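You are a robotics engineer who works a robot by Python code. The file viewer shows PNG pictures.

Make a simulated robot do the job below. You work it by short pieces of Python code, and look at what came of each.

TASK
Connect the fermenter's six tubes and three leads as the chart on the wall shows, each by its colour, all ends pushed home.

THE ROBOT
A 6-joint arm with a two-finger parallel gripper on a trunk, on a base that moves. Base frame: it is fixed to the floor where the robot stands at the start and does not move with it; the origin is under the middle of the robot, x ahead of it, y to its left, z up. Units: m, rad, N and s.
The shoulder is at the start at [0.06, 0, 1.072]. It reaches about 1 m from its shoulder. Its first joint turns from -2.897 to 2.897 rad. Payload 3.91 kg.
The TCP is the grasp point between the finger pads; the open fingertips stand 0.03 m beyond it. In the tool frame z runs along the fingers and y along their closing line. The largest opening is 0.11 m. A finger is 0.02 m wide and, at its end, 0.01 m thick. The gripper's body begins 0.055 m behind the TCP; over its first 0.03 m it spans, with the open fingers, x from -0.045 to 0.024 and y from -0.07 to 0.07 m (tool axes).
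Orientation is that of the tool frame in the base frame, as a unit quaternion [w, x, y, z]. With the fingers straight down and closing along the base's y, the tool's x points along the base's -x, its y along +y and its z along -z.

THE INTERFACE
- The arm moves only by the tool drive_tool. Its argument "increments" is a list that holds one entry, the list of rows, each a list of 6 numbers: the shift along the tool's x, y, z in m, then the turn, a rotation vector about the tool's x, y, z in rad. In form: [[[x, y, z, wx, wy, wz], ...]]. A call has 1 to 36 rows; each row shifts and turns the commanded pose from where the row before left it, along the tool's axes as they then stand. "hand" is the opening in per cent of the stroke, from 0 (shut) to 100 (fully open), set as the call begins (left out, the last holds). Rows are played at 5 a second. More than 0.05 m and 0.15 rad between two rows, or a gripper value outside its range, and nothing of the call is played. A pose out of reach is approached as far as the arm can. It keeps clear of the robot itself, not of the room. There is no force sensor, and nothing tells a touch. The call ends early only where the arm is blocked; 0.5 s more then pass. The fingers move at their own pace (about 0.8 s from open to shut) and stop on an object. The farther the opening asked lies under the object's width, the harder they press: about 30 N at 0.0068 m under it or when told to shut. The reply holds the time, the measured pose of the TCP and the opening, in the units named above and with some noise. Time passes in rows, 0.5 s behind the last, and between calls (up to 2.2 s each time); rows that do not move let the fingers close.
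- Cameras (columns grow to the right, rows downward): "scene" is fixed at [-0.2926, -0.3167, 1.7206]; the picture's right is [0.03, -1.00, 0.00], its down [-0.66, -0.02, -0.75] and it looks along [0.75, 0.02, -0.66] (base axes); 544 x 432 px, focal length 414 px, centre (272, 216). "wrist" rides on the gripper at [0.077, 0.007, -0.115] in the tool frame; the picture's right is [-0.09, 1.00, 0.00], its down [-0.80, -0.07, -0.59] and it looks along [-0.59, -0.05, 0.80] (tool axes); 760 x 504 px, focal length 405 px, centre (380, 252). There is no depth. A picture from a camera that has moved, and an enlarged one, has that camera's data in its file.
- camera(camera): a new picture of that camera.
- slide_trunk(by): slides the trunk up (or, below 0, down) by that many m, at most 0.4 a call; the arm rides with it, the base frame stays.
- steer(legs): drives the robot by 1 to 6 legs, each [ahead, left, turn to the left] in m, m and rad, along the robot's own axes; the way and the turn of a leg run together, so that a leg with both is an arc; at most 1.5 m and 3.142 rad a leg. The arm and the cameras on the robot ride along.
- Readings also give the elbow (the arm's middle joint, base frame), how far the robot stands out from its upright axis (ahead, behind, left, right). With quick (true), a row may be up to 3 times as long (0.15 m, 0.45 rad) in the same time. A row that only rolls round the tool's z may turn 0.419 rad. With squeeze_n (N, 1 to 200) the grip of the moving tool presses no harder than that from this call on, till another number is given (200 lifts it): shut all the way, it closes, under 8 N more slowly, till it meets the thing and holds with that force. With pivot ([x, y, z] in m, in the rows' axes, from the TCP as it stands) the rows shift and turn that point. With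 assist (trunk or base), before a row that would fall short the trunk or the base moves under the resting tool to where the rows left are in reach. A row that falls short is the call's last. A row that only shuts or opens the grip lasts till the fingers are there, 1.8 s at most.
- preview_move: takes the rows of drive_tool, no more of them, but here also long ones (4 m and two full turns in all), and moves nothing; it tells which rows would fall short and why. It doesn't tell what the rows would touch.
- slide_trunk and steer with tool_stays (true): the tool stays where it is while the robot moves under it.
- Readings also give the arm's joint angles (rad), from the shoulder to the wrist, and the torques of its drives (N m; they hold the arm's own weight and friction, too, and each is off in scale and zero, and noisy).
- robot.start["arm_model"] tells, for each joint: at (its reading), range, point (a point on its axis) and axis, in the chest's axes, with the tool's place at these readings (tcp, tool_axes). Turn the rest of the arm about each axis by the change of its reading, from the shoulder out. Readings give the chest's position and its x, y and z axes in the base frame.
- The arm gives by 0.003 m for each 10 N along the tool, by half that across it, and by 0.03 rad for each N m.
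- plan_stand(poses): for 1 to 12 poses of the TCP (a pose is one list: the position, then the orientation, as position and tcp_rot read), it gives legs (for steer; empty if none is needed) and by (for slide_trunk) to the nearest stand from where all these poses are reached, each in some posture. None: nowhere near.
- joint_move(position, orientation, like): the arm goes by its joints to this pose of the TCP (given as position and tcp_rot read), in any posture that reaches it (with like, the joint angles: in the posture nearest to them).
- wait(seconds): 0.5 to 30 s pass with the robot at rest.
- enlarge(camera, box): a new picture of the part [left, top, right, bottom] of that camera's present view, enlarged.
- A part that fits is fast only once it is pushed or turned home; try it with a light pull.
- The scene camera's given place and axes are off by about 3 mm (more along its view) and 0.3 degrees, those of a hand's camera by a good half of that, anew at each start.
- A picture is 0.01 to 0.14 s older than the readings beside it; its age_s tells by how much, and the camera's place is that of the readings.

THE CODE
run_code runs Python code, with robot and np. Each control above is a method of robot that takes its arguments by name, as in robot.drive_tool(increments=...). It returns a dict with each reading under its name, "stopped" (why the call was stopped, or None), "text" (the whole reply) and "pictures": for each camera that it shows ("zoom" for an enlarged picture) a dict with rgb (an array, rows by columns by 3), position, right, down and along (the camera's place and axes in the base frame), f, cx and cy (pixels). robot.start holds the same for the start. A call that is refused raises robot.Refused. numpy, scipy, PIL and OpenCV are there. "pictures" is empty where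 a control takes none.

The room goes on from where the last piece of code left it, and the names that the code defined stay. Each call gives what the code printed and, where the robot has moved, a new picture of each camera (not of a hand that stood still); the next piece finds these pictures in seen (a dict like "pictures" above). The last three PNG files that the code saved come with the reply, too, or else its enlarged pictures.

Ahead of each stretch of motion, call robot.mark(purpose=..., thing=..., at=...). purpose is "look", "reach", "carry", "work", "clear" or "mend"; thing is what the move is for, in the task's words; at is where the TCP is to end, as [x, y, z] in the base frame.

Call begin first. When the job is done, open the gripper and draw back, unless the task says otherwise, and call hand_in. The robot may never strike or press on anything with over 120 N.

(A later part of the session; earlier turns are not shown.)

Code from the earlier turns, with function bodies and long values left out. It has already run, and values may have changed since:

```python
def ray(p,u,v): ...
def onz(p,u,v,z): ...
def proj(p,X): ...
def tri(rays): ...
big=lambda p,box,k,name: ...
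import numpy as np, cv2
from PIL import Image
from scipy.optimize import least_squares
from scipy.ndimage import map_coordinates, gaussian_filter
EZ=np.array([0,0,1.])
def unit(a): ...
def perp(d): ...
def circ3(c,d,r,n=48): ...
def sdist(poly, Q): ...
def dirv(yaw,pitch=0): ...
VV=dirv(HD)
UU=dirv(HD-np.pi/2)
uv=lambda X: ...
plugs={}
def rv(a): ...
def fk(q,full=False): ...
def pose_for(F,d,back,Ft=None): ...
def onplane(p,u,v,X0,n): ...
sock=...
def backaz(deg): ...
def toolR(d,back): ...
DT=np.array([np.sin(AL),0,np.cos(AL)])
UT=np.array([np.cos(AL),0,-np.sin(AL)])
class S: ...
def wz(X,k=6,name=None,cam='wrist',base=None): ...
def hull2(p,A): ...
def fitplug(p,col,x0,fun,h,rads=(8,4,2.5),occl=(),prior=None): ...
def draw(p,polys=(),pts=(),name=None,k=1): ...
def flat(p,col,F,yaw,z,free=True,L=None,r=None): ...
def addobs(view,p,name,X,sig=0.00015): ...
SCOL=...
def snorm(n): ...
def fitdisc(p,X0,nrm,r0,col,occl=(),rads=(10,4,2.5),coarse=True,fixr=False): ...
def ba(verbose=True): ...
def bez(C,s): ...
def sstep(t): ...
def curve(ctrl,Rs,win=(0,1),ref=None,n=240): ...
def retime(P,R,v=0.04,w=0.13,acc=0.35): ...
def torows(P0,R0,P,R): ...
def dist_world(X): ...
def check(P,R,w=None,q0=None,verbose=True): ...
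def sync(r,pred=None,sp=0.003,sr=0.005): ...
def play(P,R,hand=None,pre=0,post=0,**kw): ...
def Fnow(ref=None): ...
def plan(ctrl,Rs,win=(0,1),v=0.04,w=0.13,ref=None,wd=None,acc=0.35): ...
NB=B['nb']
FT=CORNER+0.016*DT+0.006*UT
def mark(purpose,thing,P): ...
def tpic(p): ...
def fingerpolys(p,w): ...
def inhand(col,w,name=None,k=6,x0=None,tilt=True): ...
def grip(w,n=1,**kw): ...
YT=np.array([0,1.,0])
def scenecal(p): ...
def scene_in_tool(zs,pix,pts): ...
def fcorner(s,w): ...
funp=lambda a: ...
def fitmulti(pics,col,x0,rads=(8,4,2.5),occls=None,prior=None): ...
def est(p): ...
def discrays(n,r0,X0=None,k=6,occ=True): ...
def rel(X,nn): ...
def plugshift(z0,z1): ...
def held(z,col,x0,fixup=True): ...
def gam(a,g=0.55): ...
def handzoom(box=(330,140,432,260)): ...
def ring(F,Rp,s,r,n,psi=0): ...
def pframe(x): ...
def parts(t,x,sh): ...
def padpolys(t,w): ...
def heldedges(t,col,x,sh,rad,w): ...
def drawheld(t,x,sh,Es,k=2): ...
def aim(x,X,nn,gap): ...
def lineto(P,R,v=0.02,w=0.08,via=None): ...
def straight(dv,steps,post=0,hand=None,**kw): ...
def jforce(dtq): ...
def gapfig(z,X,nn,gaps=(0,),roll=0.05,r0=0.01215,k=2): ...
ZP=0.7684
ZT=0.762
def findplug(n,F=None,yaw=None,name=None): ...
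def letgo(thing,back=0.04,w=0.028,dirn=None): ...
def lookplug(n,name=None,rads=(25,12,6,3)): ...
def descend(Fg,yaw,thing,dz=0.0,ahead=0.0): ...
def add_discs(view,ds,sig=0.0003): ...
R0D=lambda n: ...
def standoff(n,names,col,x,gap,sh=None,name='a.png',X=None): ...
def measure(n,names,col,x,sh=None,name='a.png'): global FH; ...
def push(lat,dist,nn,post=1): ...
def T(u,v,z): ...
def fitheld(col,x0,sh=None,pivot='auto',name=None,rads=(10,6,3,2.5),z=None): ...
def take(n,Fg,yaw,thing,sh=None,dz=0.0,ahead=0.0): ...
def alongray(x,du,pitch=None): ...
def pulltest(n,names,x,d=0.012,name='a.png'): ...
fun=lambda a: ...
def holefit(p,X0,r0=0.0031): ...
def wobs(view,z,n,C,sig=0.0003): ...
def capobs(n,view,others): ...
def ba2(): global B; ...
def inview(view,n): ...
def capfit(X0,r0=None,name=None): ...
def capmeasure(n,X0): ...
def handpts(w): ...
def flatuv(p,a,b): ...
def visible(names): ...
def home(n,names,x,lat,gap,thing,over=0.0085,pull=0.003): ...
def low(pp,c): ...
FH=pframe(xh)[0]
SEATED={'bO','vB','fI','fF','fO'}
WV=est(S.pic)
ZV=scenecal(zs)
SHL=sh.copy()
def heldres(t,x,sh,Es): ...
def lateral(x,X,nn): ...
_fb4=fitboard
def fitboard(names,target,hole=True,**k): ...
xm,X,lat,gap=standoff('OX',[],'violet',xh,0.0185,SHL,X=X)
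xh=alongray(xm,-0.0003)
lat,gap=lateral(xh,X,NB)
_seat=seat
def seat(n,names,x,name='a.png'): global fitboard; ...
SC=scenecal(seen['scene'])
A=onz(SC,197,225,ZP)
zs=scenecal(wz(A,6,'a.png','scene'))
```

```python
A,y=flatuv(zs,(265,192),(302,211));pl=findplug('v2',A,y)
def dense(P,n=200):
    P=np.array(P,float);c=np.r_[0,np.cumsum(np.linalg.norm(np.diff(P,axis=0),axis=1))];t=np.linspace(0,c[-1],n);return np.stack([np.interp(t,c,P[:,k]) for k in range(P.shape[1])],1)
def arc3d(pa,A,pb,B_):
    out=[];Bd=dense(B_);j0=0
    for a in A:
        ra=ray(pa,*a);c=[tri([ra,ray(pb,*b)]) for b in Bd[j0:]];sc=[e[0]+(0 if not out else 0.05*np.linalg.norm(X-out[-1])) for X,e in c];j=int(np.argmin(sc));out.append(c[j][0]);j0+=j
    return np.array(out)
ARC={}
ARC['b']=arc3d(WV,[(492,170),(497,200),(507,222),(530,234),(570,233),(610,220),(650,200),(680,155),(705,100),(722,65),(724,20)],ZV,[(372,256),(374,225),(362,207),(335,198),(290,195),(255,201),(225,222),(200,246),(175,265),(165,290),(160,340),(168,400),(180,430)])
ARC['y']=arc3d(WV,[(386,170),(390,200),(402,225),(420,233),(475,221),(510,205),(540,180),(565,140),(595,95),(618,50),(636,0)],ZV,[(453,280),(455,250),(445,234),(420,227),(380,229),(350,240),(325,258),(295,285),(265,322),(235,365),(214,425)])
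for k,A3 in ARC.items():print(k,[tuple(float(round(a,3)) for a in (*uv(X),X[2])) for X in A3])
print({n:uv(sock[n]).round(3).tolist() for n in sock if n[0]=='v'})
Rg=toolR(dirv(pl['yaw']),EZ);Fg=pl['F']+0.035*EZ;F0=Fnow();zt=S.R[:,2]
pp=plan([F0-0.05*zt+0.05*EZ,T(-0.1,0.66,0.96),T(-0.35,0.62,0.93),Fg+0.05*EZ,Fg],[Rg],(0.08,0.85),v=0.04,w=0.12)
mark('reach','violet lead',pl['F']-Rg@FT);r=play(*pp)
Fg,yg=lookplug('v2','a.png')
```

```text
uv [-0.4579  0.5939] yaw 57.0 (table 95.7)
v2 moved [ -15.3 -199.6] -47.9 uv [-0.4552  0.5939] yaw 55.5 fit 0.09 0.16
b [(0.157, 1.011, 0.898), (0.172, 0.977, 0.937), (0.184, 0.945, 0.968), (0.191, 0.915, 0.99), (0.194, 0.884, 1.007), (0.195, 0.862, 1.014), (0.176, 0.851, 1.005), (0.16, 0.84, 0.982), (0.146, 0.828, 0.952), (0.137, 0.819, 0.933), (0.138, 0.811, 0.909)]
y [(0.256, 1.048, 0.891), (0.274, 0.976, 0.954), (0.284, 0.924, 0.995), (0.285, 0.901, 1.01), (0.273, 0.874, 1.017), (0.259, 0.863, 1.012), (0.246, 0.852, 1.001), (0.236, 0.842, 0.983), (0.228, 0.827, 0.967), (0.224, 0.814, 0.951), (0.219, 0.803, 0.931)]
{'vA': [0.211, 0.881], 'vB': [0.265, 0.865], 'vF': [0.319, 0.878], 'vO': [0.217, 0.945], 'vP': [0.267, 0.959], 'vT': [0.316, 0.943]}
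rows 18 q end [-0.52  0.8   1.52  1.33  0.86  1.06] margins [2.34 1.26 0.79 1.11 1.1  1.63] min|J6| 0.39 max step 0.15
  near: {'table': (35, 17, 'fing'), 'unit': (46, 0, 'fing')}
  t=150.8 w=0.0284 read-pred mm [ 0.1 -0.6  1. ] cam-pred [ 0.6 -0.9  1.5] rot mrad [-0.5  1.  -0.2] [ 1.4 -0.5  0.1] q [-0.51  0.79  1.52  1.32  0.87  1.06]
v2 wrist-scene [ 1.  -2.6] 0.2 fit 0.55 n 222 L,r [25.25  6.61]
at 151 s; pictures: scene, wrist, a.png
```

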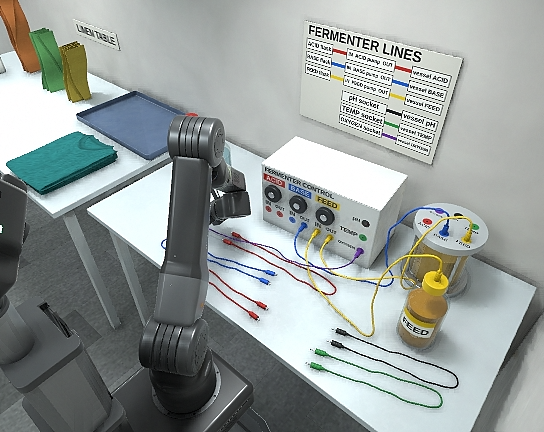

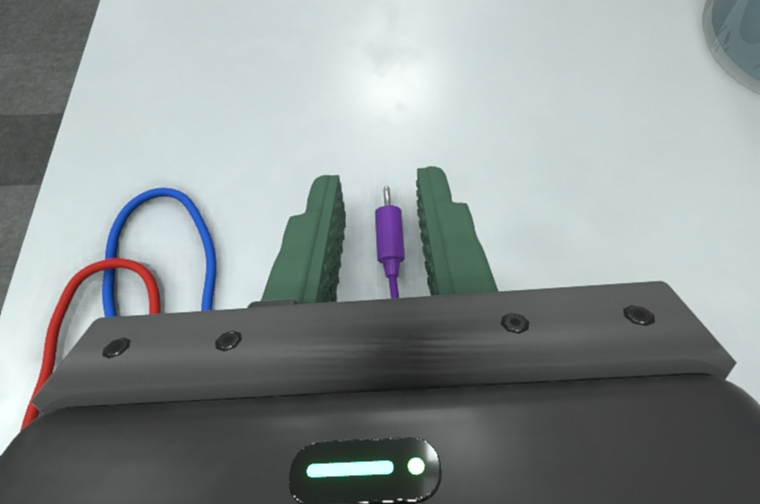

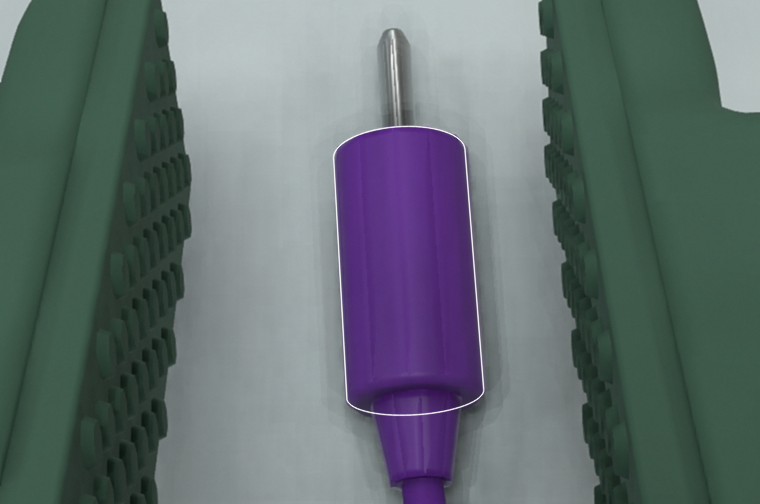

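```python
def vplane(p,pts,A,Bp):
    n=unit(np.cross(Bp-A,EZ));return np.array([onplane(p,u,v,A,n) for u,v in pts])
ARC['b']=vplane(ZV,[(372,256),(374,225),(362,207),(335,198),(290,195),(255,201),(225,222),(200,246),(175,265),(165,290),(160,340)],sock['vB'],T(0.14,0.822,0.96))
ARC['y']=vplane(ZV,[(453,280),(455,250),(445,234),(420,227),(380,229),(350,240),(325,258),(295,285),(265,322),(235,365)],sock['vF'],T(0.222,0.81,0.96))
for k,A3 in ARC.items():print(k,[tuple(float(round(a,3)) for a in (*uv(X),X[2])) for X in A3])
def arcclear(P,R,w=0.013):
    out={}
    for k,A3 in ARC.items():
        Xs=dense(A3,60);best=(9,0,'')
        for i,(p,r) in enumerate(zip(P,R)):
            Y=(Xs-p)@r
            for nm,lo,hi in(('fing',[-.01,-w/2-.015,-.055],[.01,w/2+.015,.03]),('body',[-.045,-.057,-.115],[.024,.057,-.055]),('cam',[.03,-.012,-.14],[.097,.026,-.10])):
                q=np.maximum(np.array(lo)-Y,Y-np.array(hi));d=(np.linalg.norm(np.maximum(q,0),axis=1)+np.minimum(q.max(1),0)).min()-0.0025
                if d<best[0]:best=(d,i,nm)
        out[k]=(round(best[0]*1000),best[1],best[2])
    return out
xg=take('v2',Fg,yg,'violet lead',SHL,ahead=-0.0005)
for az in(-100,-115,-130,-145):
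    P,R=pose_for(sock['vO'],-EZ,backaz(az));print(az,arcclear([P],[R]));check([P],[R],0.013,np.array([0.3,0.8,0.8,0,1.0,0]))
```

```text
b [(0.265, 0.865, 0.991), (0.259, 0.863, 1.019), (0.248, 0.859, 1.033), (0.229, 0.853, 1.036), (0.2, 0.843, 1.029), (0.179, 0.835, 1.017), (0.163, 0.83, 0.99), (0.151, 0.826, 0.961), (0.137, 0.821, 0.936), (0.134, 0.82, 0.907), (0.14, 0.822, 0.851)]
y [(0.321, 0.879, 0.99), (0.314, 0.875, 1.019), (0.305, 0.868, 1.034), (0.29, 0.858, 1.039), (0.268, 0.842, 1.035), (0.253, 0.832, 1.023), (0.243, 0.824, 1.004), (0.23, 0.816, 0.975), (0.22, 0.808, 0.935), (0.21, 0.801, 0.886)]
rows 4 q end [-0.5   0.88  1.51  1.37  0.86  0.96] margins [2.35 1.18 1.14 1.49 1.14 1.96] min|J6| 0.86 max step 0.03
  near: {'table': (0, 3, 'fing'), 'pumps': (36, 3, 'arm')}
  t=151.9 w=0.0284 read-pred mm [-1.7  0.4 -1.4] cam-pred [-0.4  0.3 -0.3] rot mrad [-0.5  1.  -4.2] [-0.6 -0.2 -4.1] q [-0.5   0.87  1.52  1.38  0.87  0.96]
  down at [ 0.7483 -0.0189  0.7679] tq [ -0.07 -21.32  -5.68   0.57   0.53   0.15]
  held: ahead 1.08 side -0.15 up 1.40 yaw -0 pitch 12 roll -72 | tip up 1.57 pivot up 1.16 bias -0.59 res 0.65
  t=152.9 w=0.0122 read-pred mm [-0.1 -0.5 -0. ] cam-pred [-1.  -0.2 -0.4] rot mrad [ 1.7  1.  -7.2] [ 2.9  1.7 -2. ] q [-0.5   0.87  1.52  1.38  0.87  0.96]
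  held: ahead 1.47 side 0.17 up 1.45 yaw 2 pitch -9 roll -76 | tip up 1.32 pivot up 1.63 bias -0.11 res 0.19
-100 {'b': (2, 0, 'body'), 'y': (15, 0, 'body')}
rows 1 q end [ 0.27  0.87  0.79  0.07  0.88 -0.12] margins [2.6  1.19 0.75 2.79 1.13 2.88] min|J6| 0.88 max step 0.12
  near: {'vessel': (5, 0, 'fing')}
-115 {'b': (-4, 0, 'body'), 'y': (26, 0, 'body')}
rows 1 q end [ 0.21  0.87  0.83 -0.17  0.85  0.3 ] margins [2.65 1.19 0.79 2.69 1.15 2.7 ] min|J6| 0.85 max step 0.30
  near: {'unit': (39, 0, 'cam'), 'vessel': (5, 0, 'fing')}
-130 {'b': (2, 0, 'body'), 'y': (41, 0, 'body')}
rows 1 q end [ 0.17  0.9   0.81 -0.37  0.93  0.68] margins [2.7  1.16 0.77 2.49 1.08 2.32] min|J6| 0.93 max step 0.68
  near: {'unit': (25, 0, 'cam'), 'vessel': (5, 0, 'fing')}
-145 {'b': (14, 0, 'body'), 'y': (59, 0, 'body')}
rows 1 q end [ 0.13  0.96  0.72 -0.5   1.08  0.98] margins [2.73 1.1  0.68 2.36 0.93 2.02] min|J6| 1.08 max step 0.98
  near: {'unit': (24, 0, 'cam'), 'vessel': (5, 0, 'fing')}
at 153 s; pictures: scene, wrist, a.png
```

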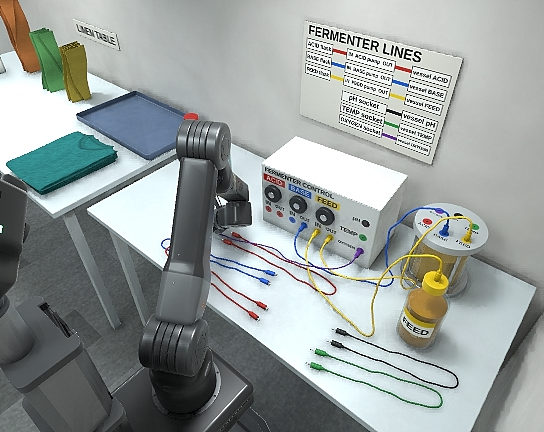

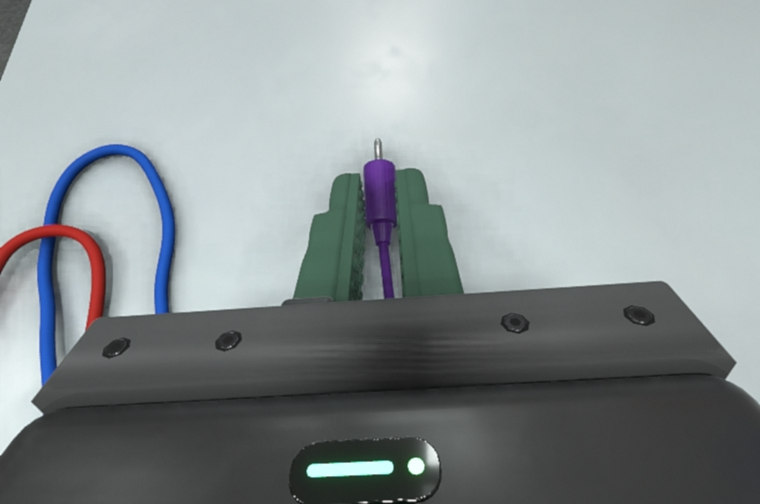

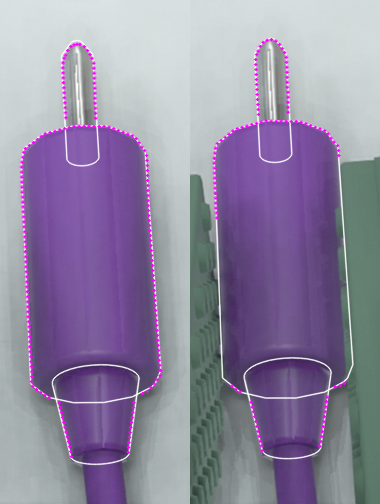

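```python
F0=Fnow();Rv=toolR(-EZ,backaz(-136));Fv=sock['vO']+0.06*EZ
pp=plan([F0+0.14*EZ,T(-0.25,0.60,1.0),T(0.1,0.62,1.08),T(0.24,0.68,1.14),T(0.22,0.9,1.15),Fv+0.06*EZ,Fv],[toolR(-EZ,backaz(-110)),Rv],(0.08,0.92),v=0.037);low(pp,3);print(arcclear(*pp))
```

```text
rows 29 q end [ 0.15  0.9   0.64 -0.4   1.12  0.74] margins [2.36 1.16 0.56 1.5  0.57 1.76] min|J6| 0.87 max step 0.17
  near: {'table': (13, 0, 'fing'), 'pumps': (41, 0, 'arm')}
[(((-0.45), (0.6)), (0.78)), (((-0.4), (0.6)), (0.87)), (((-0.32), (0.6)), (0.93)), (((-0.21), (0.61)), (0.98)), (((-0.11), (0.63)), (1.02)), (((-0.0), (0.66)), (1.06)), (((0.1), (0.71)), (1.09)), (((0.18), (0.8)), (1.11)), (((0.22), (0.89)), (1.09)), (((0.22), (0.94)), (1.03))]
{'b': (53, 28, 'body'), 'y': (78, 24, 'fing')}
at 153 s; pictures: scene, wrist
```

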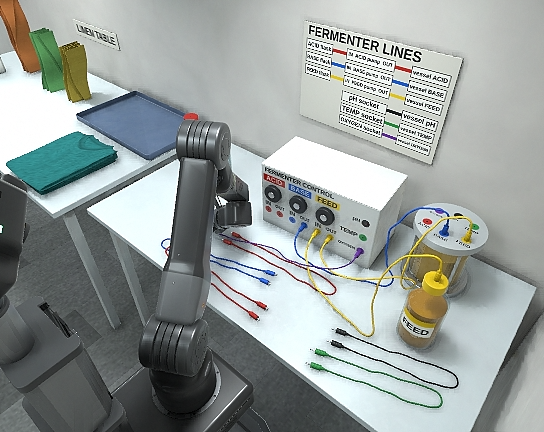

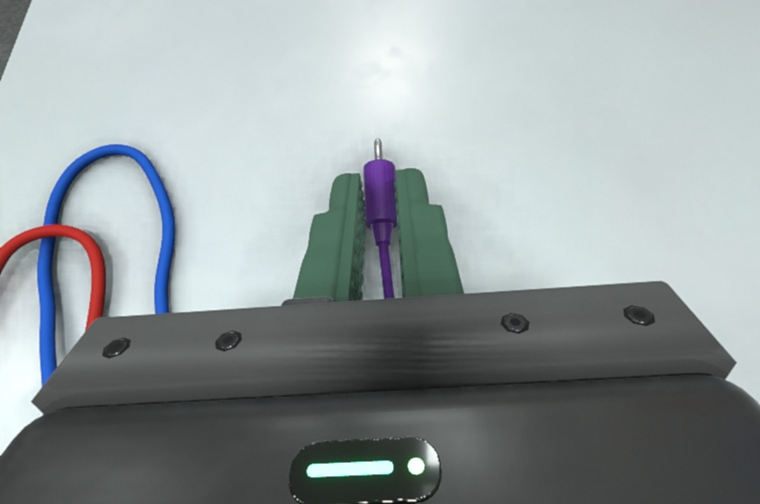

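```python
mark('carry','violet lead',sock['vO']-Rv@FT);r=play(*pp)
xh=fitheld('violet',xg,SHL);FH=pframe(xh)[0];X,_=fitboard([],'vO');rel(X,-EZ)
zs=wz(T(0.15,0.83,0.92),2.5,'b.png','scene')
```

```text
t=159.9 w=0.0122 read-pred mm [ 1.4 -0.3 -1.2] cam-pred [ 1.3  0.8 -1.5] rot mrad [0.7 5.1 8.3] [-0.3  3.3  7. ] q [ 0.15  0.9   0.64 -0.4   1.12  0.73]
  held: ahead 1.36 side 0.34 up 2.07 yaw 14 pitch 27 roll -62 | tip up 2.44 pivot up 1.49 bias -0.37 res 0.36
  board ['vB', 'vF', 'vO', 'vP', 'vT'] shift [ 1.1  1.4 -0.1] rot [-4. -2. -0.] rms 0.31
  ring off side 0.62 up -0.04 r 2.60 n 60 res 0.03
  socket from plug front: ahead 57.34 side 0.45 up -0.96 mm; normal side 4.2 up -0.6 mrad
at 160 s; pictures: scene, wrist, b.png
```

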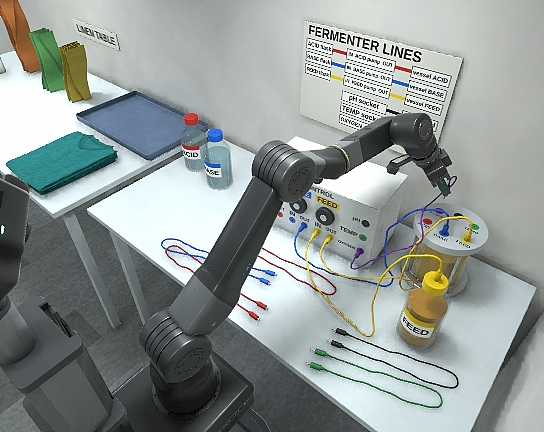

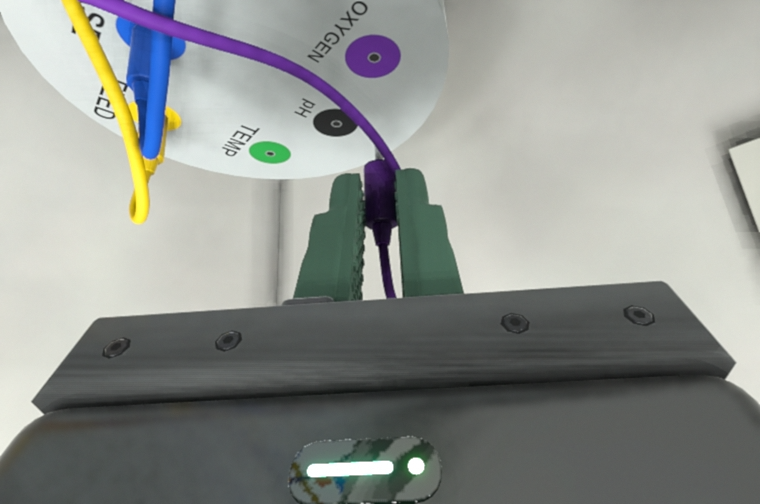

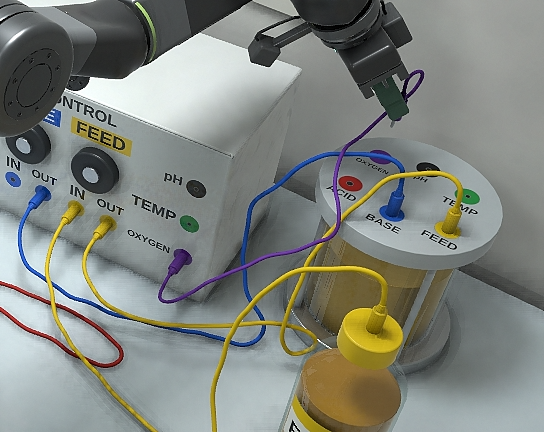

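```python
zq=wz(Fnow()+0.01*(S.R@DT),3,'a.png',base=est(S.pic));zs=scenecal(wz(Fnow()-0.02*VV-0.01*UU,6,None,'scene'));big(zs,(100,30,420,400),2,'b.png')
```

```text
at 160 s; pictures: a.png, b.png
```

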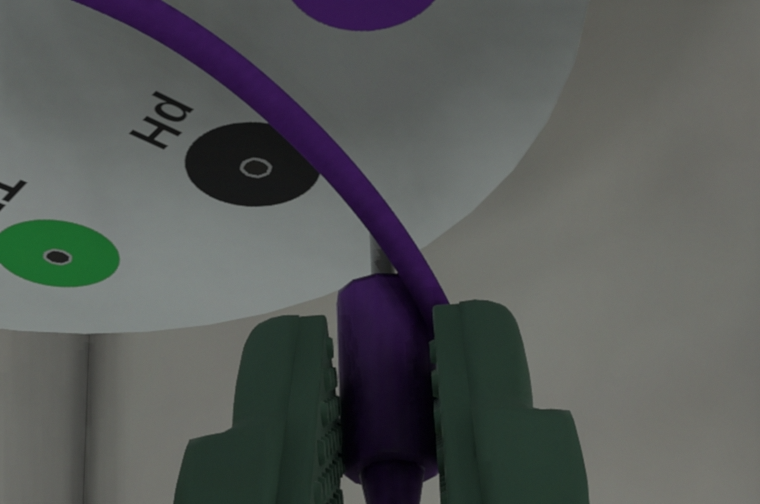

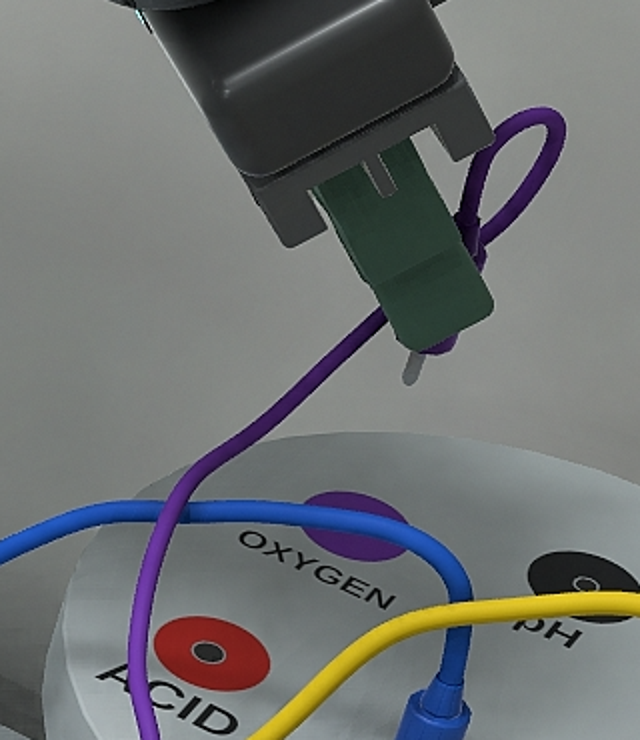

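```python
xh=alongray(xh,-0.0006,0.015);xh[3]=0.008;xh[1]=0.00025
xm,X,lat,gap=standoff('vO',[],'violet',xh,0.019,SHL,X=X)
zs=scenecal(wz(Fnow()-0.01*VV-0.01*UU,6,None,'scene'));big(zs,(100,30,420,330),2,'b.png')
```

```text
rows 4 q end [ 0.14  0.9   0.75 -0.44  1.01  0.8 ] margins [2.72 1.16 0.64 2.42 0.91 2.2 ] min|J6| 1.01 max step 0.05
  near: {'unit': (42, 3, 'cam'), 'vessel': (25, 3, 'fing')}
  t=161.2 w=0.0122 read-pred mm [-0.4 -1.4  0.5] cam-pred [ 0.  -0.2 -0.1] rot mrad [ 3.  -1.1 -1.1] [ 4.   0.3 -1.5] q [ 0.15  0.91  0.74 -0.43  1.02  0.79]
  held: ahead 1.40 side 0.36 up 1.73 yaw 14 pitch 5 roll -61 | tip up 1.81 pivot up 1.62 bias -0.06 res 0.31
  board ['vA', 'vB', 'vF', 'vO', 'vP', 'vT'] shift [1.5 0.6 0.5] rot [-8.  0.  1.] rms 0.17
  ring off side 0.63 up -0.04 r 2.60 n 60 res 0.03
  tip off: side 0.24 up -0.55  gap 18.87  tilt 10 mrad tq [ -0.84 -26.58 -10.27  -1.1   -0.34   0.11]
at 161 s; pictures: scene, wrist, a.png, b.png
```

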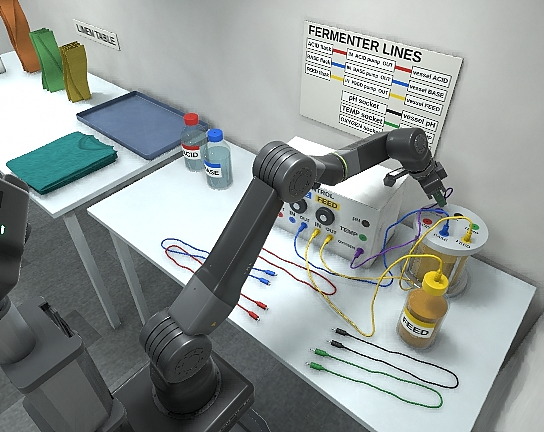

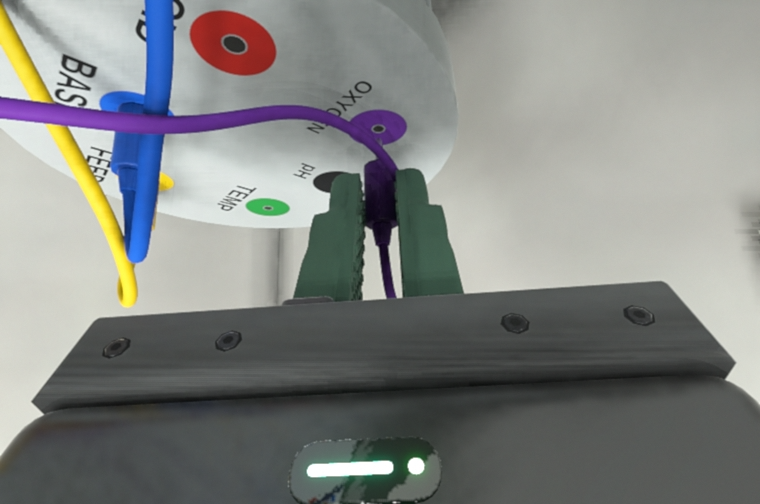

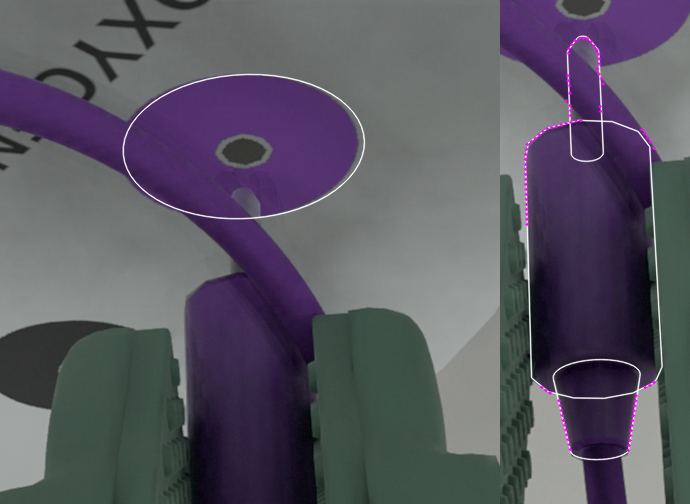

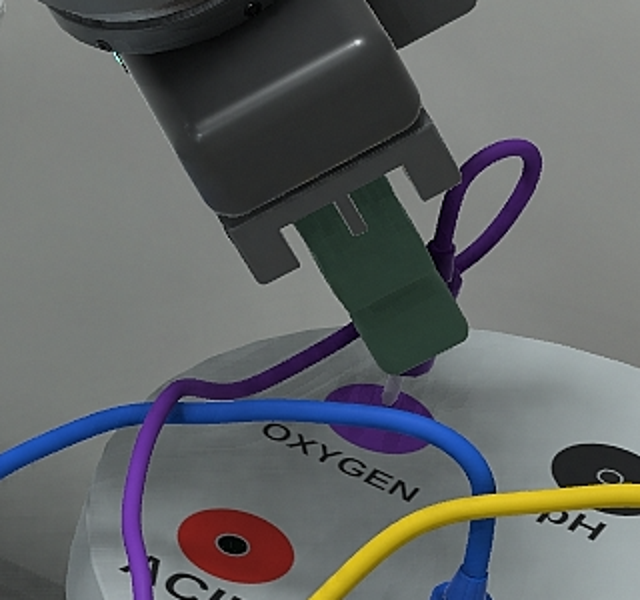

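```python
xh=alongray(xm,-0.0006);lat,gap=lateral(xh,X,-EZ);lat=lat-0.00025*S.R[:,1]
ok=home('vO',[],xh,lat,gap,'violet lead',over=0.008)
```

```text
t=162.9 w=0.0122 read-pred mm [-0.5  0.5  5.8] cam-pred [0.7 1.9 6.2] rot mrad [-14.4  -3.5  -1.5] [-13.9  -4.4  -1.2] q [ 0.15  0.91  0.8  -0.46  0.95  0.83]
  board ['vA'] shift [ 1.2  1.  -4.6] rot [3. 2. 0.] rms 0.10
  unslipped gap -0.20 side -0.62 up -0.01 | force along 13.1 [ -1.1  -2.2 -13.1]
  t=163.8 w=0.0122 read-pred mm [ 0.2  0.4 -5.2] cam-pred [ 0.1 -0.4 -5.6] rot mrad [13.2  2.8  2. ] [12.1  1.2  0. ] q [ 0.15  0.92  0.78 -0.44  0.98  0.81]
  board ['vA', 'vB'] shift [1.4 1.6 4.1] rot [-11.  -4.   3.] rms 0.18
  unslipped gap -0.09 side -0.45 up 0.45 | force along -4.1 [-1.1 -3.6  4.1]
  hand moved back 8.9 mm
at 164 s; pictures: scene, wrist, a.png
```

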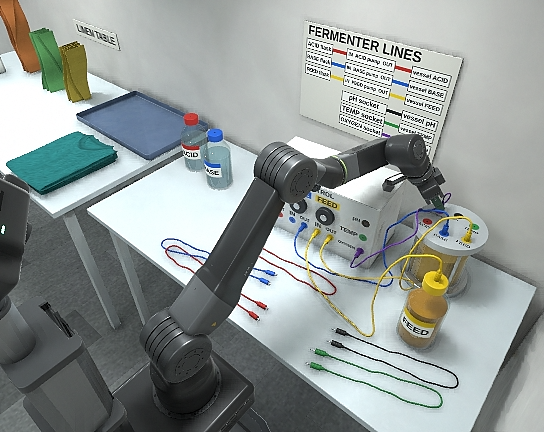

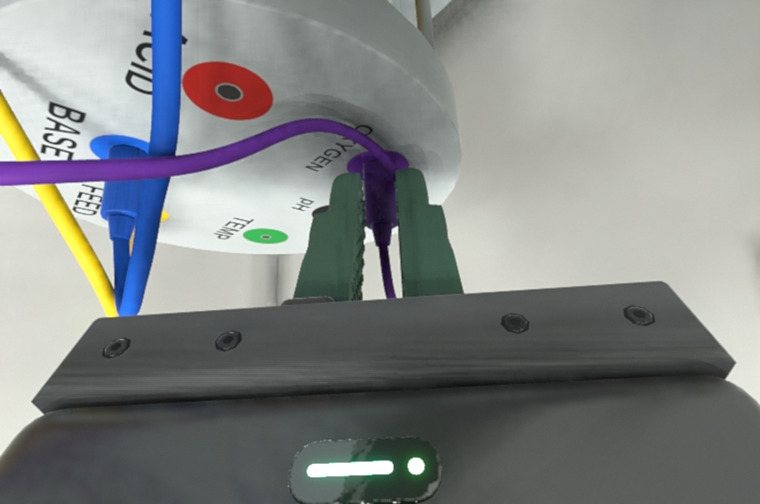

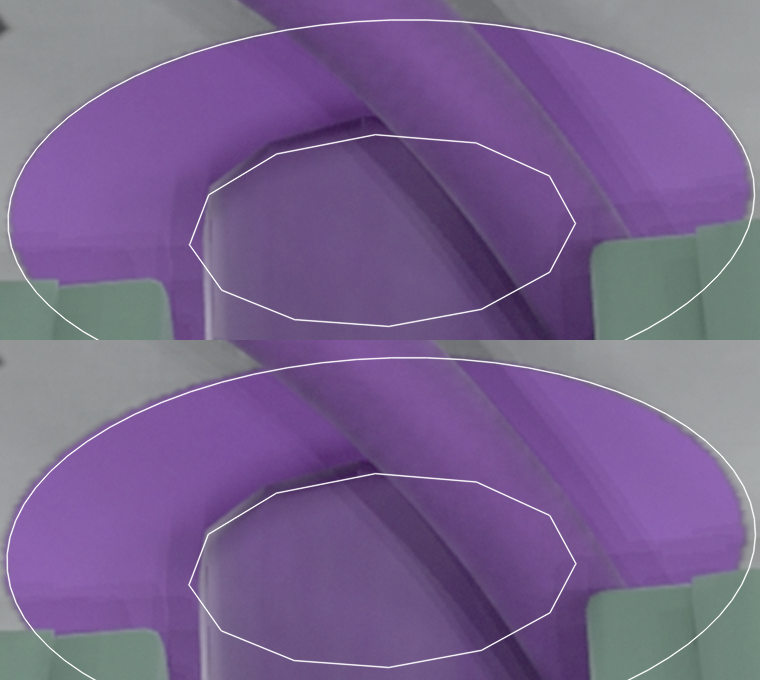

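```python
S.P,S.R=S.Pm.copy(),S.Rm.copy();SEATED.add('vO')
_push,_straight,_letgo=push,straight,letgo
def meas(): S.P,S.R=S.Pm.copy(),S.Rm.copy();S.var=0.0009**2
def push(*a,**k): r=_push(*a,**k);meas();return r
def straight(*a,**k): r=_straight(*a,**k);meas();return r
def letgo(*a,**k): r=_letgo(*a,**k);meas();return r
r=letgo('violet lead',0.06)
WV=est(S.pic);zs=wz(T(0.2,0.86,0.97),4,'a.png','scene');ZV=scenecal(zs)
for n in('k1','k2','g1','g2'):
    try:findplug(n)
    except Exception as ex:print(n,ex)
zs=wz(T(0.2,0.55,0.77),3,'b.png','scene')
```

```text
t=165.5 w=0.0281 read-pred mm [0.6 0.2 2.8] cam-pred [-0.2 -0.5  1. ] rot mrad [-11.6   0.7  -6.5] [-8.6  0.7 -5.6] q [ 0.11  0.81  0.83 -0.45  1.04  0.82]
k1 moved [ 1.3 -0.8] -0.6 uv [0.1546 0.5504] yaw 67.5 fit 0.43 0.08
k2 moved [ 1.  -0.8] 0.2 uv [0.1659 0.512 ] yaw 67.8 fit 0.41 0.08
g1 moved [-2.7 -1.6] 0.1 uv [0.1483 0.4652] yaw 70.9 fit 0.09 0.08
g2 moved [-2.8 -1.6] 0.2 uv [0.1618 0.4275] yaw 71.0 fit 0.09 0.10
at 166 s; pictures: scene, wrist, a.png, b.png
```

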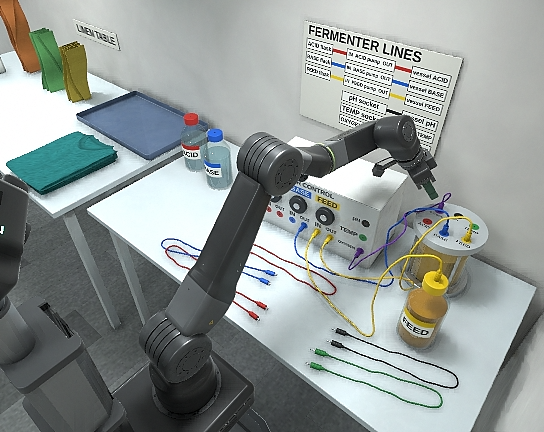

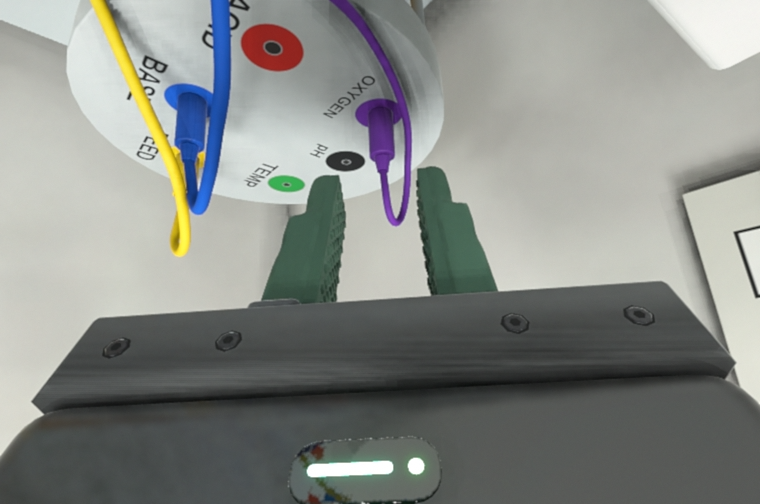

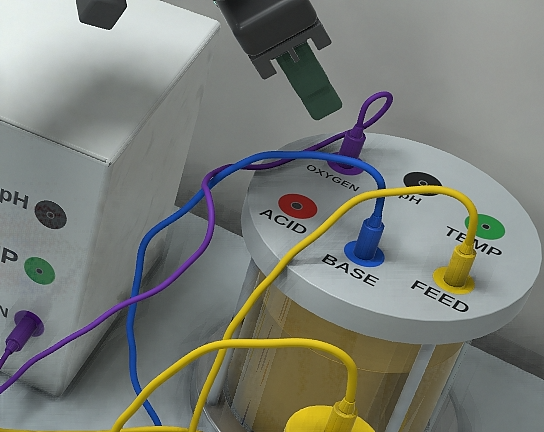

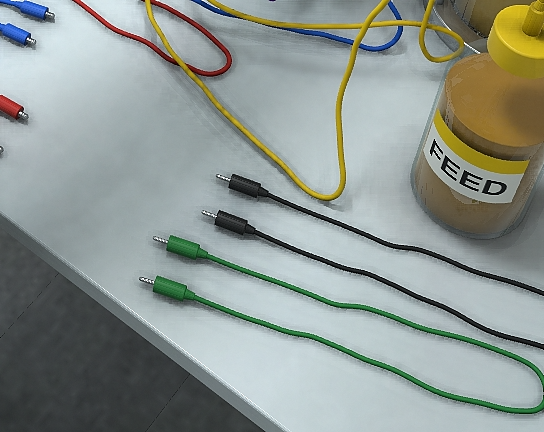

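```python
zsc=scenecal(zs);foot=onz(zsc,325,198,ZT+0.004);print(uv(foot))
SC=scenecal(seen['scene'])
ARC['yA']=vplane(SC,[(439,272),(440,262),(432,256),(415,255),(400,260),(388,272),(380,290),(374,310),(374,330)],sock['fF'],foot);print([tuple(float(round(a,3)) for a in (*uv(X),X[2])) for X in ARC['yA']])
pl=plugs['k1']
def skew(pl,deg):
    y=pl['yaw']+np.radians(deg);return pl['F']-0.017*dirv(pl['yaw'])+0.017*dirv(y),y
Fs,ys=skew(pl,-15);Rg=toolR(dirv(ys),EZ);Fg=Fs+0.04*EZ;F0=Fnow();zt=S.R[:,2]
pp=plan([F0-0.08*zt+0.04*EZ,T(0.08,0.68,1.14),T(0.08,0.50,1.02),Fg+0.09*EZ-0.02*VV,Fg],[toolR(-EZ,backaz(-90))@rv(YT*-0.3),Rg],(0.1,0.9),v=0.042,wd=0.026);low(pp,3);print(arcclear(*pp,0.026))
check([Fs-Rg@FT],[Rg],0.026,check(*pp,verbose=False)[0][-1]);print(arcclear([Fs-Rg@FT],[Rg],0.026))
```

```text
[0.2269 0.5907]
[(0.317, 0.681, 1.008), (0.312, 0.676, 1.042), (0.295, 0.659, 1.063), (0.268, 0.631, 1.07), (0.246, 0.61, 1.057), (0.232, 0.596, 1.019), (0.227, 0.591, 0.957), (0.226, 0.59, 0.88), (0.236, 0.6, 0.792)]
rows 30 q end [0.74 0.9  1.34 0.64 1.66 0.61] margins [2.12 1.16 0.79 2.22 0.3  2.17] min|J6| 0.53 max step 0.38
  near: {'table': (40, 29, 'fing'), 'fF': (-15, 29, 'arm')}
[(((0.19), (0.92)), (1.03)), (((0.15), (0.85)), (1.08)), (((0.13), (0.78)), (1.09)), (((0.11), (0.69)), (1.07)), (((0.11), (0.63)), (1.04)), (((0.11), (0.59)), (1.01)), (((0.12), (0.57)), (0.98)), (((0.12), (0.55)), (0.95)), (((0.13), (0.54)), (0.91)), (((0.15), (0.55)), (0.84))]
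{'b': (38, 1, 'fing'), 'y': (78, 0, 'fing'), 'yA': (-17, 24, 'body')}
rows 1 q end [0.74 0.97 1.34 0.64 1.6  0.56] margins [2.12 1.09 1.31 2.23 0.41 2.44] min|J6| 1.60 max step 0.08
  near: {'table': (0, 0, 'fing'), 'fF': (-40, 0, 'arm')}
{'b': (221, 0, 'body'), 'y': (190, 0, 'body'), 'yA': (-9, 0, 'body')}
at 166 s; pictures: scene, wrist
```

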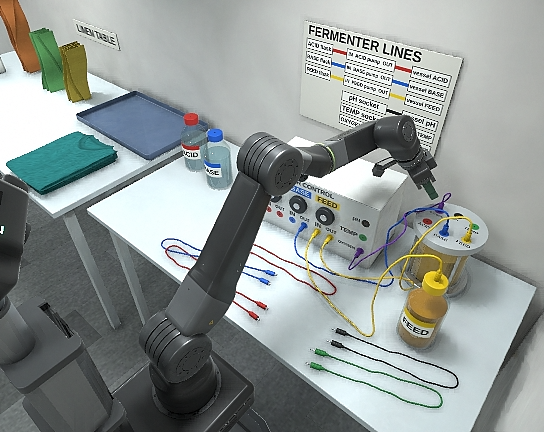

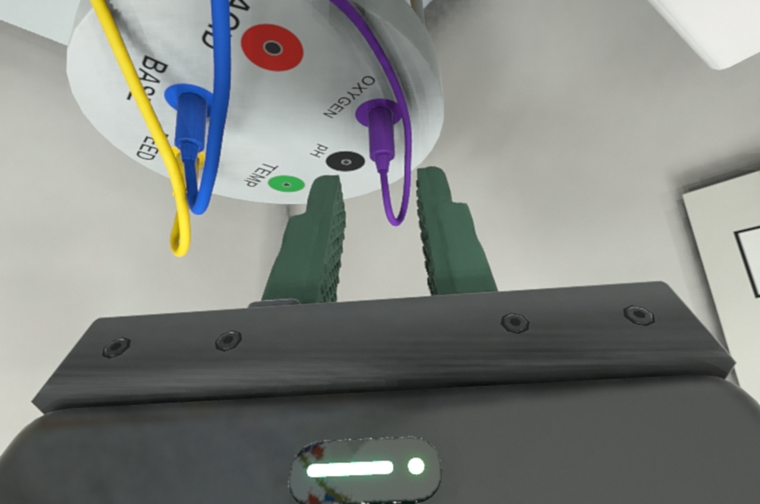

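```python
def armframes(q):
    p,r,pts,axs=fk(q,True);pts=pts@S.cR.T+S.cp;axs=axs@S.cR.T
    fa=pts[4]-axs[4]*((pts[4]-pts[3])@axs[4]);return pts,axs,fa
pts,axs,fa=armframes(S.q);print(np.linalg.norm(fa-pts[4]),(fa-pts[4])@axs[4],np.linalg.norm(fa-pts[2]))
zs=scenecal(wz((pts[4]+pts[2])/2+0.03*UU,2.8,None,'scene'))
def boxpoly(p,c,A,lo,hi): return hull2(p,np.array([c+A@[x,y,z] for x in(lo[0],hi[0]) for y in(lo[1],hi[1]) for z in(lo[2],hi[2])]))
side=unit(fa-pts[4]);A=np.stack([axs[3],side,np.cross(axs[3],side)],1)
draw(zs,[boxpoly(zs,fa,A,[-0.22,-0.03,-0.035],[0.035,0.03,0.035]),proj(zs,np.array([pts[2],pts[3],fa,pts[4],S.P]))],[],'a.png',2);
```

```text
0.06511894922879398 0.065118949228794 0.36347545471654724
at 166 s; pictures: a.png
```

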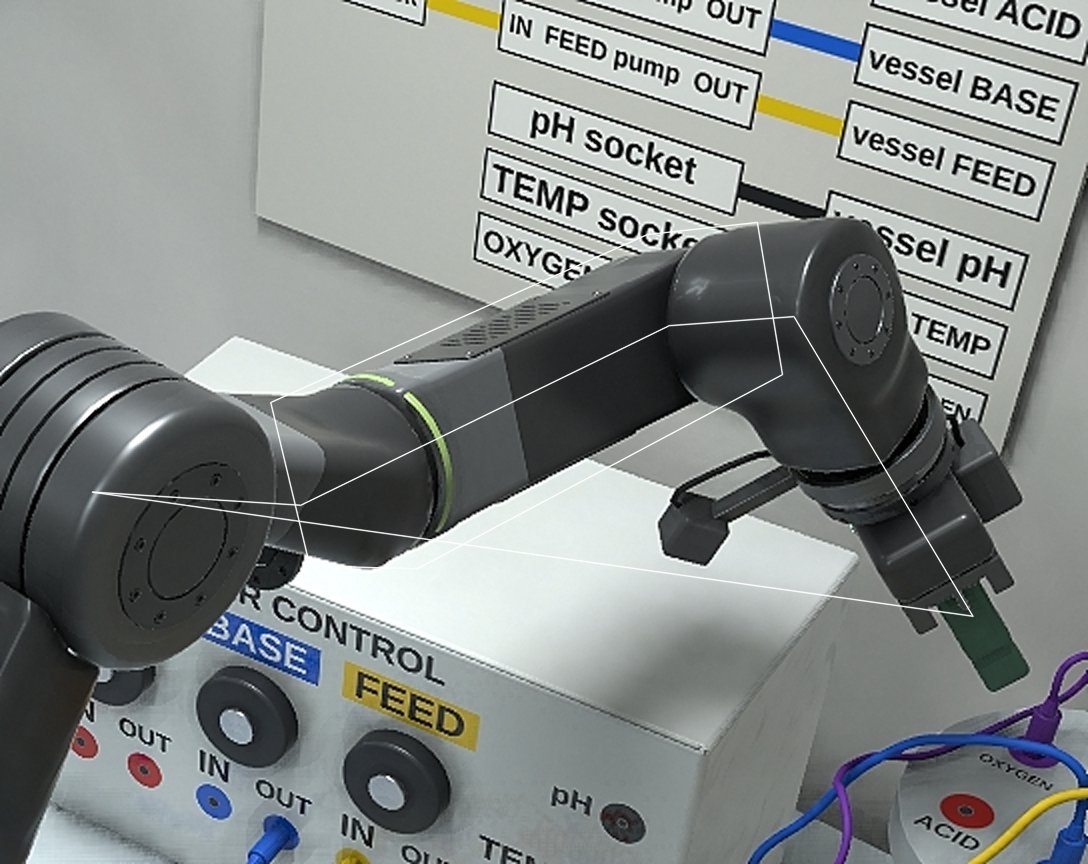

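```python
srcl=open('lib2.py').read();a=srcl.index('def check(');b=srcl.index('def sync(')
new=srcl[a:b].replace("[np.r_[pts[2]+(fa-pts[2])*t,0.06] for t in np.linspace(0,1,6)]","[np.r_[pts[2]+(pts[3]-pts[2])*t,0.06] for t in (0,0.5,1)]+[np.r_[pts[3]+(fa-pts[3])*t,0.044] for t in np.linspace(0,1,10)]").replace("else 'arm')","else 'body2' if j<len(H) else 'arm')")
exec(new)
for sk in(-20,-26,-30):
    Fs,ys=skew(pl,sk);Rg=toolR(dirv(ys),EZ);print(sk,arcclear([Fs-Rg@FT],[Rg],0.026));check([Fs-Rg@FT],[Rg],0.026,np.array([0.74,0.97,1.34,0.64,1.6,0.56]))
Fs,ys=skew(pl,-28);Rg=toolR(dirv(ys),EZ);Fg=Fs+0.04*EZ
pp=plan([F0-0.08*zt+0.04*EZ,T(0.04,0.68,1.15),T(0.0,0.55,1.0),Fg+0.05*EZ-0.03*VV-0.05*UU,Fg],[toolR(-EZ,backaz(-90))@rv(YT*-0.3),Rg],(0.05,0.9),v=0.042,wd=0.026);low(pp,3);print(arcclear(*pp,0.026))
Q=check(*pp,verbose=False)[0];print(Q[:,3:].round(2)[::2].T)
```

```text
-20 {'b': (227, 0, 'body'), 'y': (196, 0, 'body'), 'yA': (-6, 0, 'body')}
rows 1 q end [0.76 0.96 1.37 0.68 1.56 0.59] margins [2.1  1.1  1.28 2.18 0.45 2.41] min|J6| 1.56 max step 0.04
  near: {'table': (0, 0, 'fing'), 'fF': (-8, 0, 'arm')}
-26 {'b': (234, 0, 'body'), 'y': (202, 0, 'body'), 'yA': (-3, 0, 'body')}
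rows 1 q end [0.79 0.94 1.41 0.73 1.5  0.62] margins [2.07 1.12 1.24 2.13 0.5  2.38] min|J6| 1.50 max step 0.10
  near: {'table': (0, 0, 'fing'), 'fF': (11, 0, 'arm')}
-30 {'b': (239, 0, 'body'), 'y': (207, 0, 'body'), 'yA': (-1, 0, 'body')}
rows 1 q end [0.81 0.93 1.44 0.77 1.47 0.63] margins [2.06 1.13 1.21 2.09 0.54 2.37] min|J6| 1.47 max step 0.13
  near: {'table': (0, 0, 'fing'), 'fF': (23, 0, 'arm')}
rows 30 q end [0.8  0.85 1.43 0.75 1.54 0.68] margins [2.06 1.21 0.79 2.1  0.46 2.18] min|J6| 0.54 max step 0.33
  near: {'table': (40, 29, 'fing'), 'fF': (32, 29, 'arm')}
[(((0.19), (0.92)), (1.03)), (((0.15), (0.86)), (1.08)), (((0.12), (0.8)), (1.09)), (((0.08), (0.7)), (1.07)), (((0.06), (0.65)), (1.04)), (((0.06), (0.62)), (1.01)), (((0.06), (0.59)), (0.97)), (((0.07), (0.57)), (0.94)), (((0.09), (0.56)), (0.9)), (((0.13), (0.55)), (0.84))]
{'b': (39, 1, 'fing'), 'y': (78, 0, 'fing'), 'yA': (-5, 28, 'body')}
[[-0.45 -0.42 -0.31 -0.01  0.5   0.57  0.54  0.53  0.55  0.58  0.62  0.66  0.71  0.75  0.75]
 [ 1.06  0.92  0.69  0.54  0.62  0.79  0.91  1.01  1.12  1.22  1.3   1.38  1.46  1.52  1.54]
 [ 0.82  0.71  0.46  0.01 -0.61 -0.51 -0.28 -0.07  0.1   0.25  0.38  0.49  0.59  0.68  0.68]]
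at 166 s; pictures: scene, wrist
```

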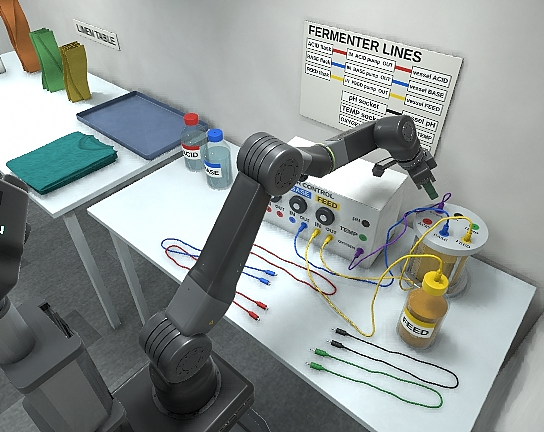

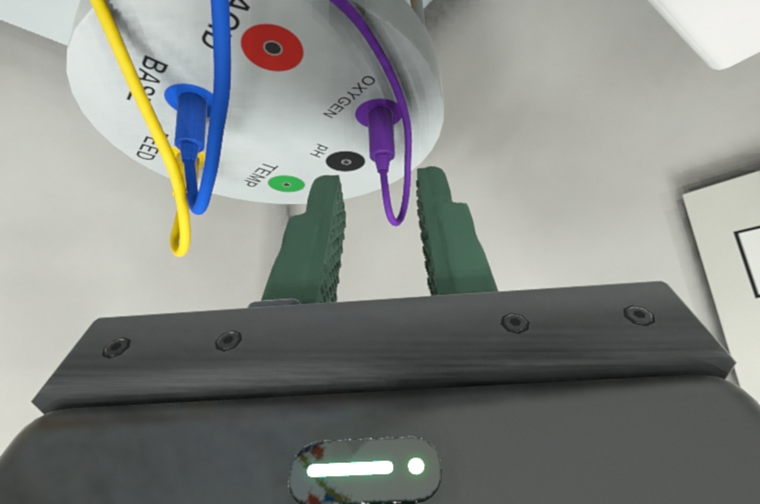

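```python
Fs,ys=skew(pl,-27);Rg=toolR(dirv(ys),EZ);Fg=Fs+0.04*EZ-0.008*VV
pp=plan([F0-0.08*zt+0.04*EZ,T(0.04,0.68,1.15),T(0.0,0.55,1.0),Fg+0.05*EZ-0.04*VV-0.05*UU,Fg],[Rg],(0.05,0.85),v=0.042,wd=0.026)
Q,mg,best=check(*pp,verbose=False);print(Q[:,3:].round(2)[::2].T);print([arcclear(pp[0][i:i+1],pp[1][i:i+1],0.026)['yA'][0] for i in range(len(Q))],arcclear(*pp,0.026))
if np.abs(Q[:,4]).min()>0.3 and min(v[0] for k,v in best.items())>0.015 and mg.min()>0.1:
    mark('reach','black lead',Fs-Rg@FT);r=play(*pp,hand=0.026)
    Fk,yk=lookplug('k1','a.png',(18,10,5,3))
```

```text
rows 20 q end [0.8  0.85 1.44 0.73 1.55 0.66] margins [2.06 1.21 0.79 2.1  0.44 1.97] min|J6| 1.06 max step 0.11
  near: {'table': (40, 19, 'fing'), 'fF': (35, 19, 'arm')}
[[-0.45 -0.35 -0.17  0.02  0.21  0.41  0.58  0.7   0.76  0.73]
 [ 1.06  1.22  1.38  1.47  1.5   1.51  1.52  1.54  1.57  1.55]
 [ 0.82  0.83  0.91  0.98  1.03  1.02  0.95  0.83  0.72  0.66]]
[207, 207, 205, 201, 192, 175, 158, 140, 122, 107, 99, 88, 62, 31, 2, 7, 12, 7, -1, 1] {'b': (39, 1, 'fing'), 'y': (78, 0, 'fing'), 'yA': (-1, 18, 'body')}
  t=170.0 w=0.0262 read-pred mm [ 1.5 -1.1 -0.5] cam-pred [-0.3  0.6 -0.6] rot mrad [-0.6 -2.9  3.1] [-0.7 -3.1  2. ] q [0.8  0.85 1.44 0.74 1.55 0.66]
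k1 wrist-scene [ 0.3 -0.3] 0.5 fit 0.42 n 176 L,r [25.39  6.51]
at 170 s; pictures: scene, wrist, a.png
```

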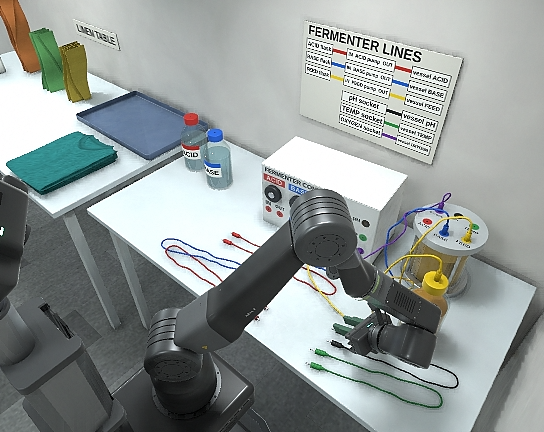

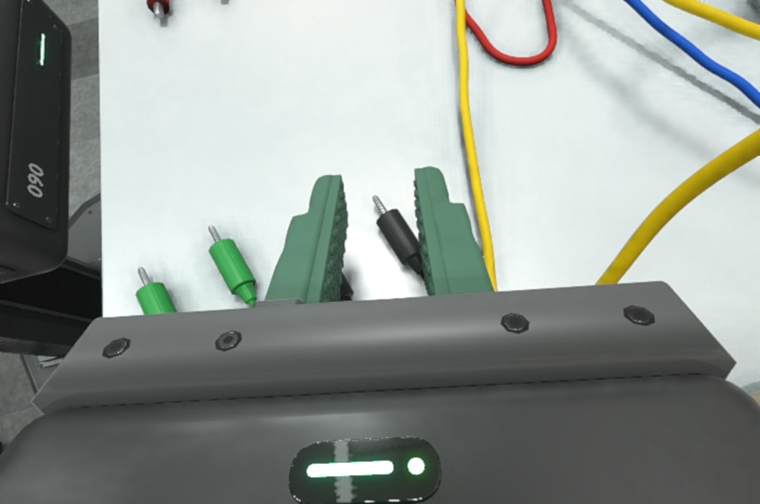

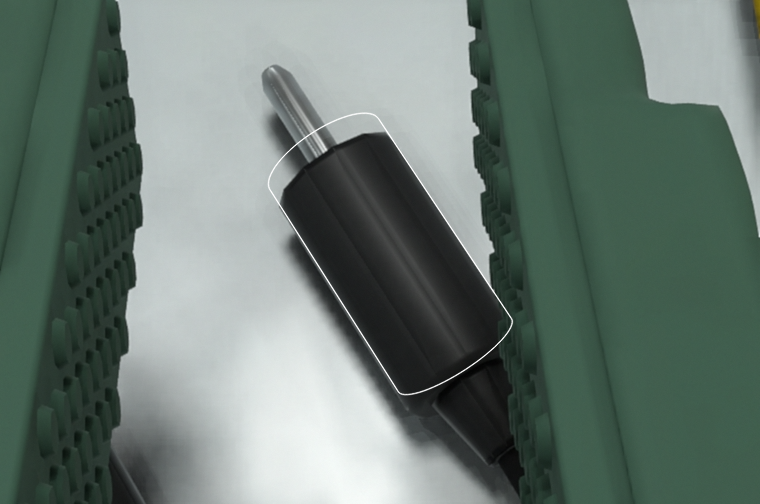

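```python
pl['F']=Fk-0.0025*dirv(yk);pl['yaw']=yk;Fk,yk=lookplug('k1',None,(5,3));pl['F'],pl['yaw']=Fk,yk
y=yk+np.radians(-27);Fs=Fk-0.0165*dirv(yk)+0.0175*dirv(y)
descend(Fs,y,'black lead');S.piv=ZP-S.Fpre[2]+0.0003
Image.fromarray(S.zpre['rgb']).save('a.png')
```

```text
k1 wrist-scene [0.  0.1] 0.0 fit 0.35 n 192 L,r [25.26  6.51]
rows 4 q end [0.79 0.94 1.41 0.74 1.5  0.62] margins [2.06 1.12 1.22 2.12 0.47 2.35] min|J6| 1.50 max step 0.03
  near: {'table': (0, 3, 'fing'), 'fF': (11, 3, 'arm')}
  t=171.4 w=0.0262 read-pred mm [-0.   0.1  0.3] cam-pred [-0.4  1.9 -1.2] rot mrad [ 6.4 -1.3 -1.2] [ 6.9 -0.6 -2.3] q [0.79 0.94 1.41 0.74 1.5  0.62]
  down at [ 0.3392 -0.4706  0.7682] tq [ -0.24 -22.45  -4.83   0.18   0.67   0.16]
at 171 s; pictures: scene, wrist, a.png
```

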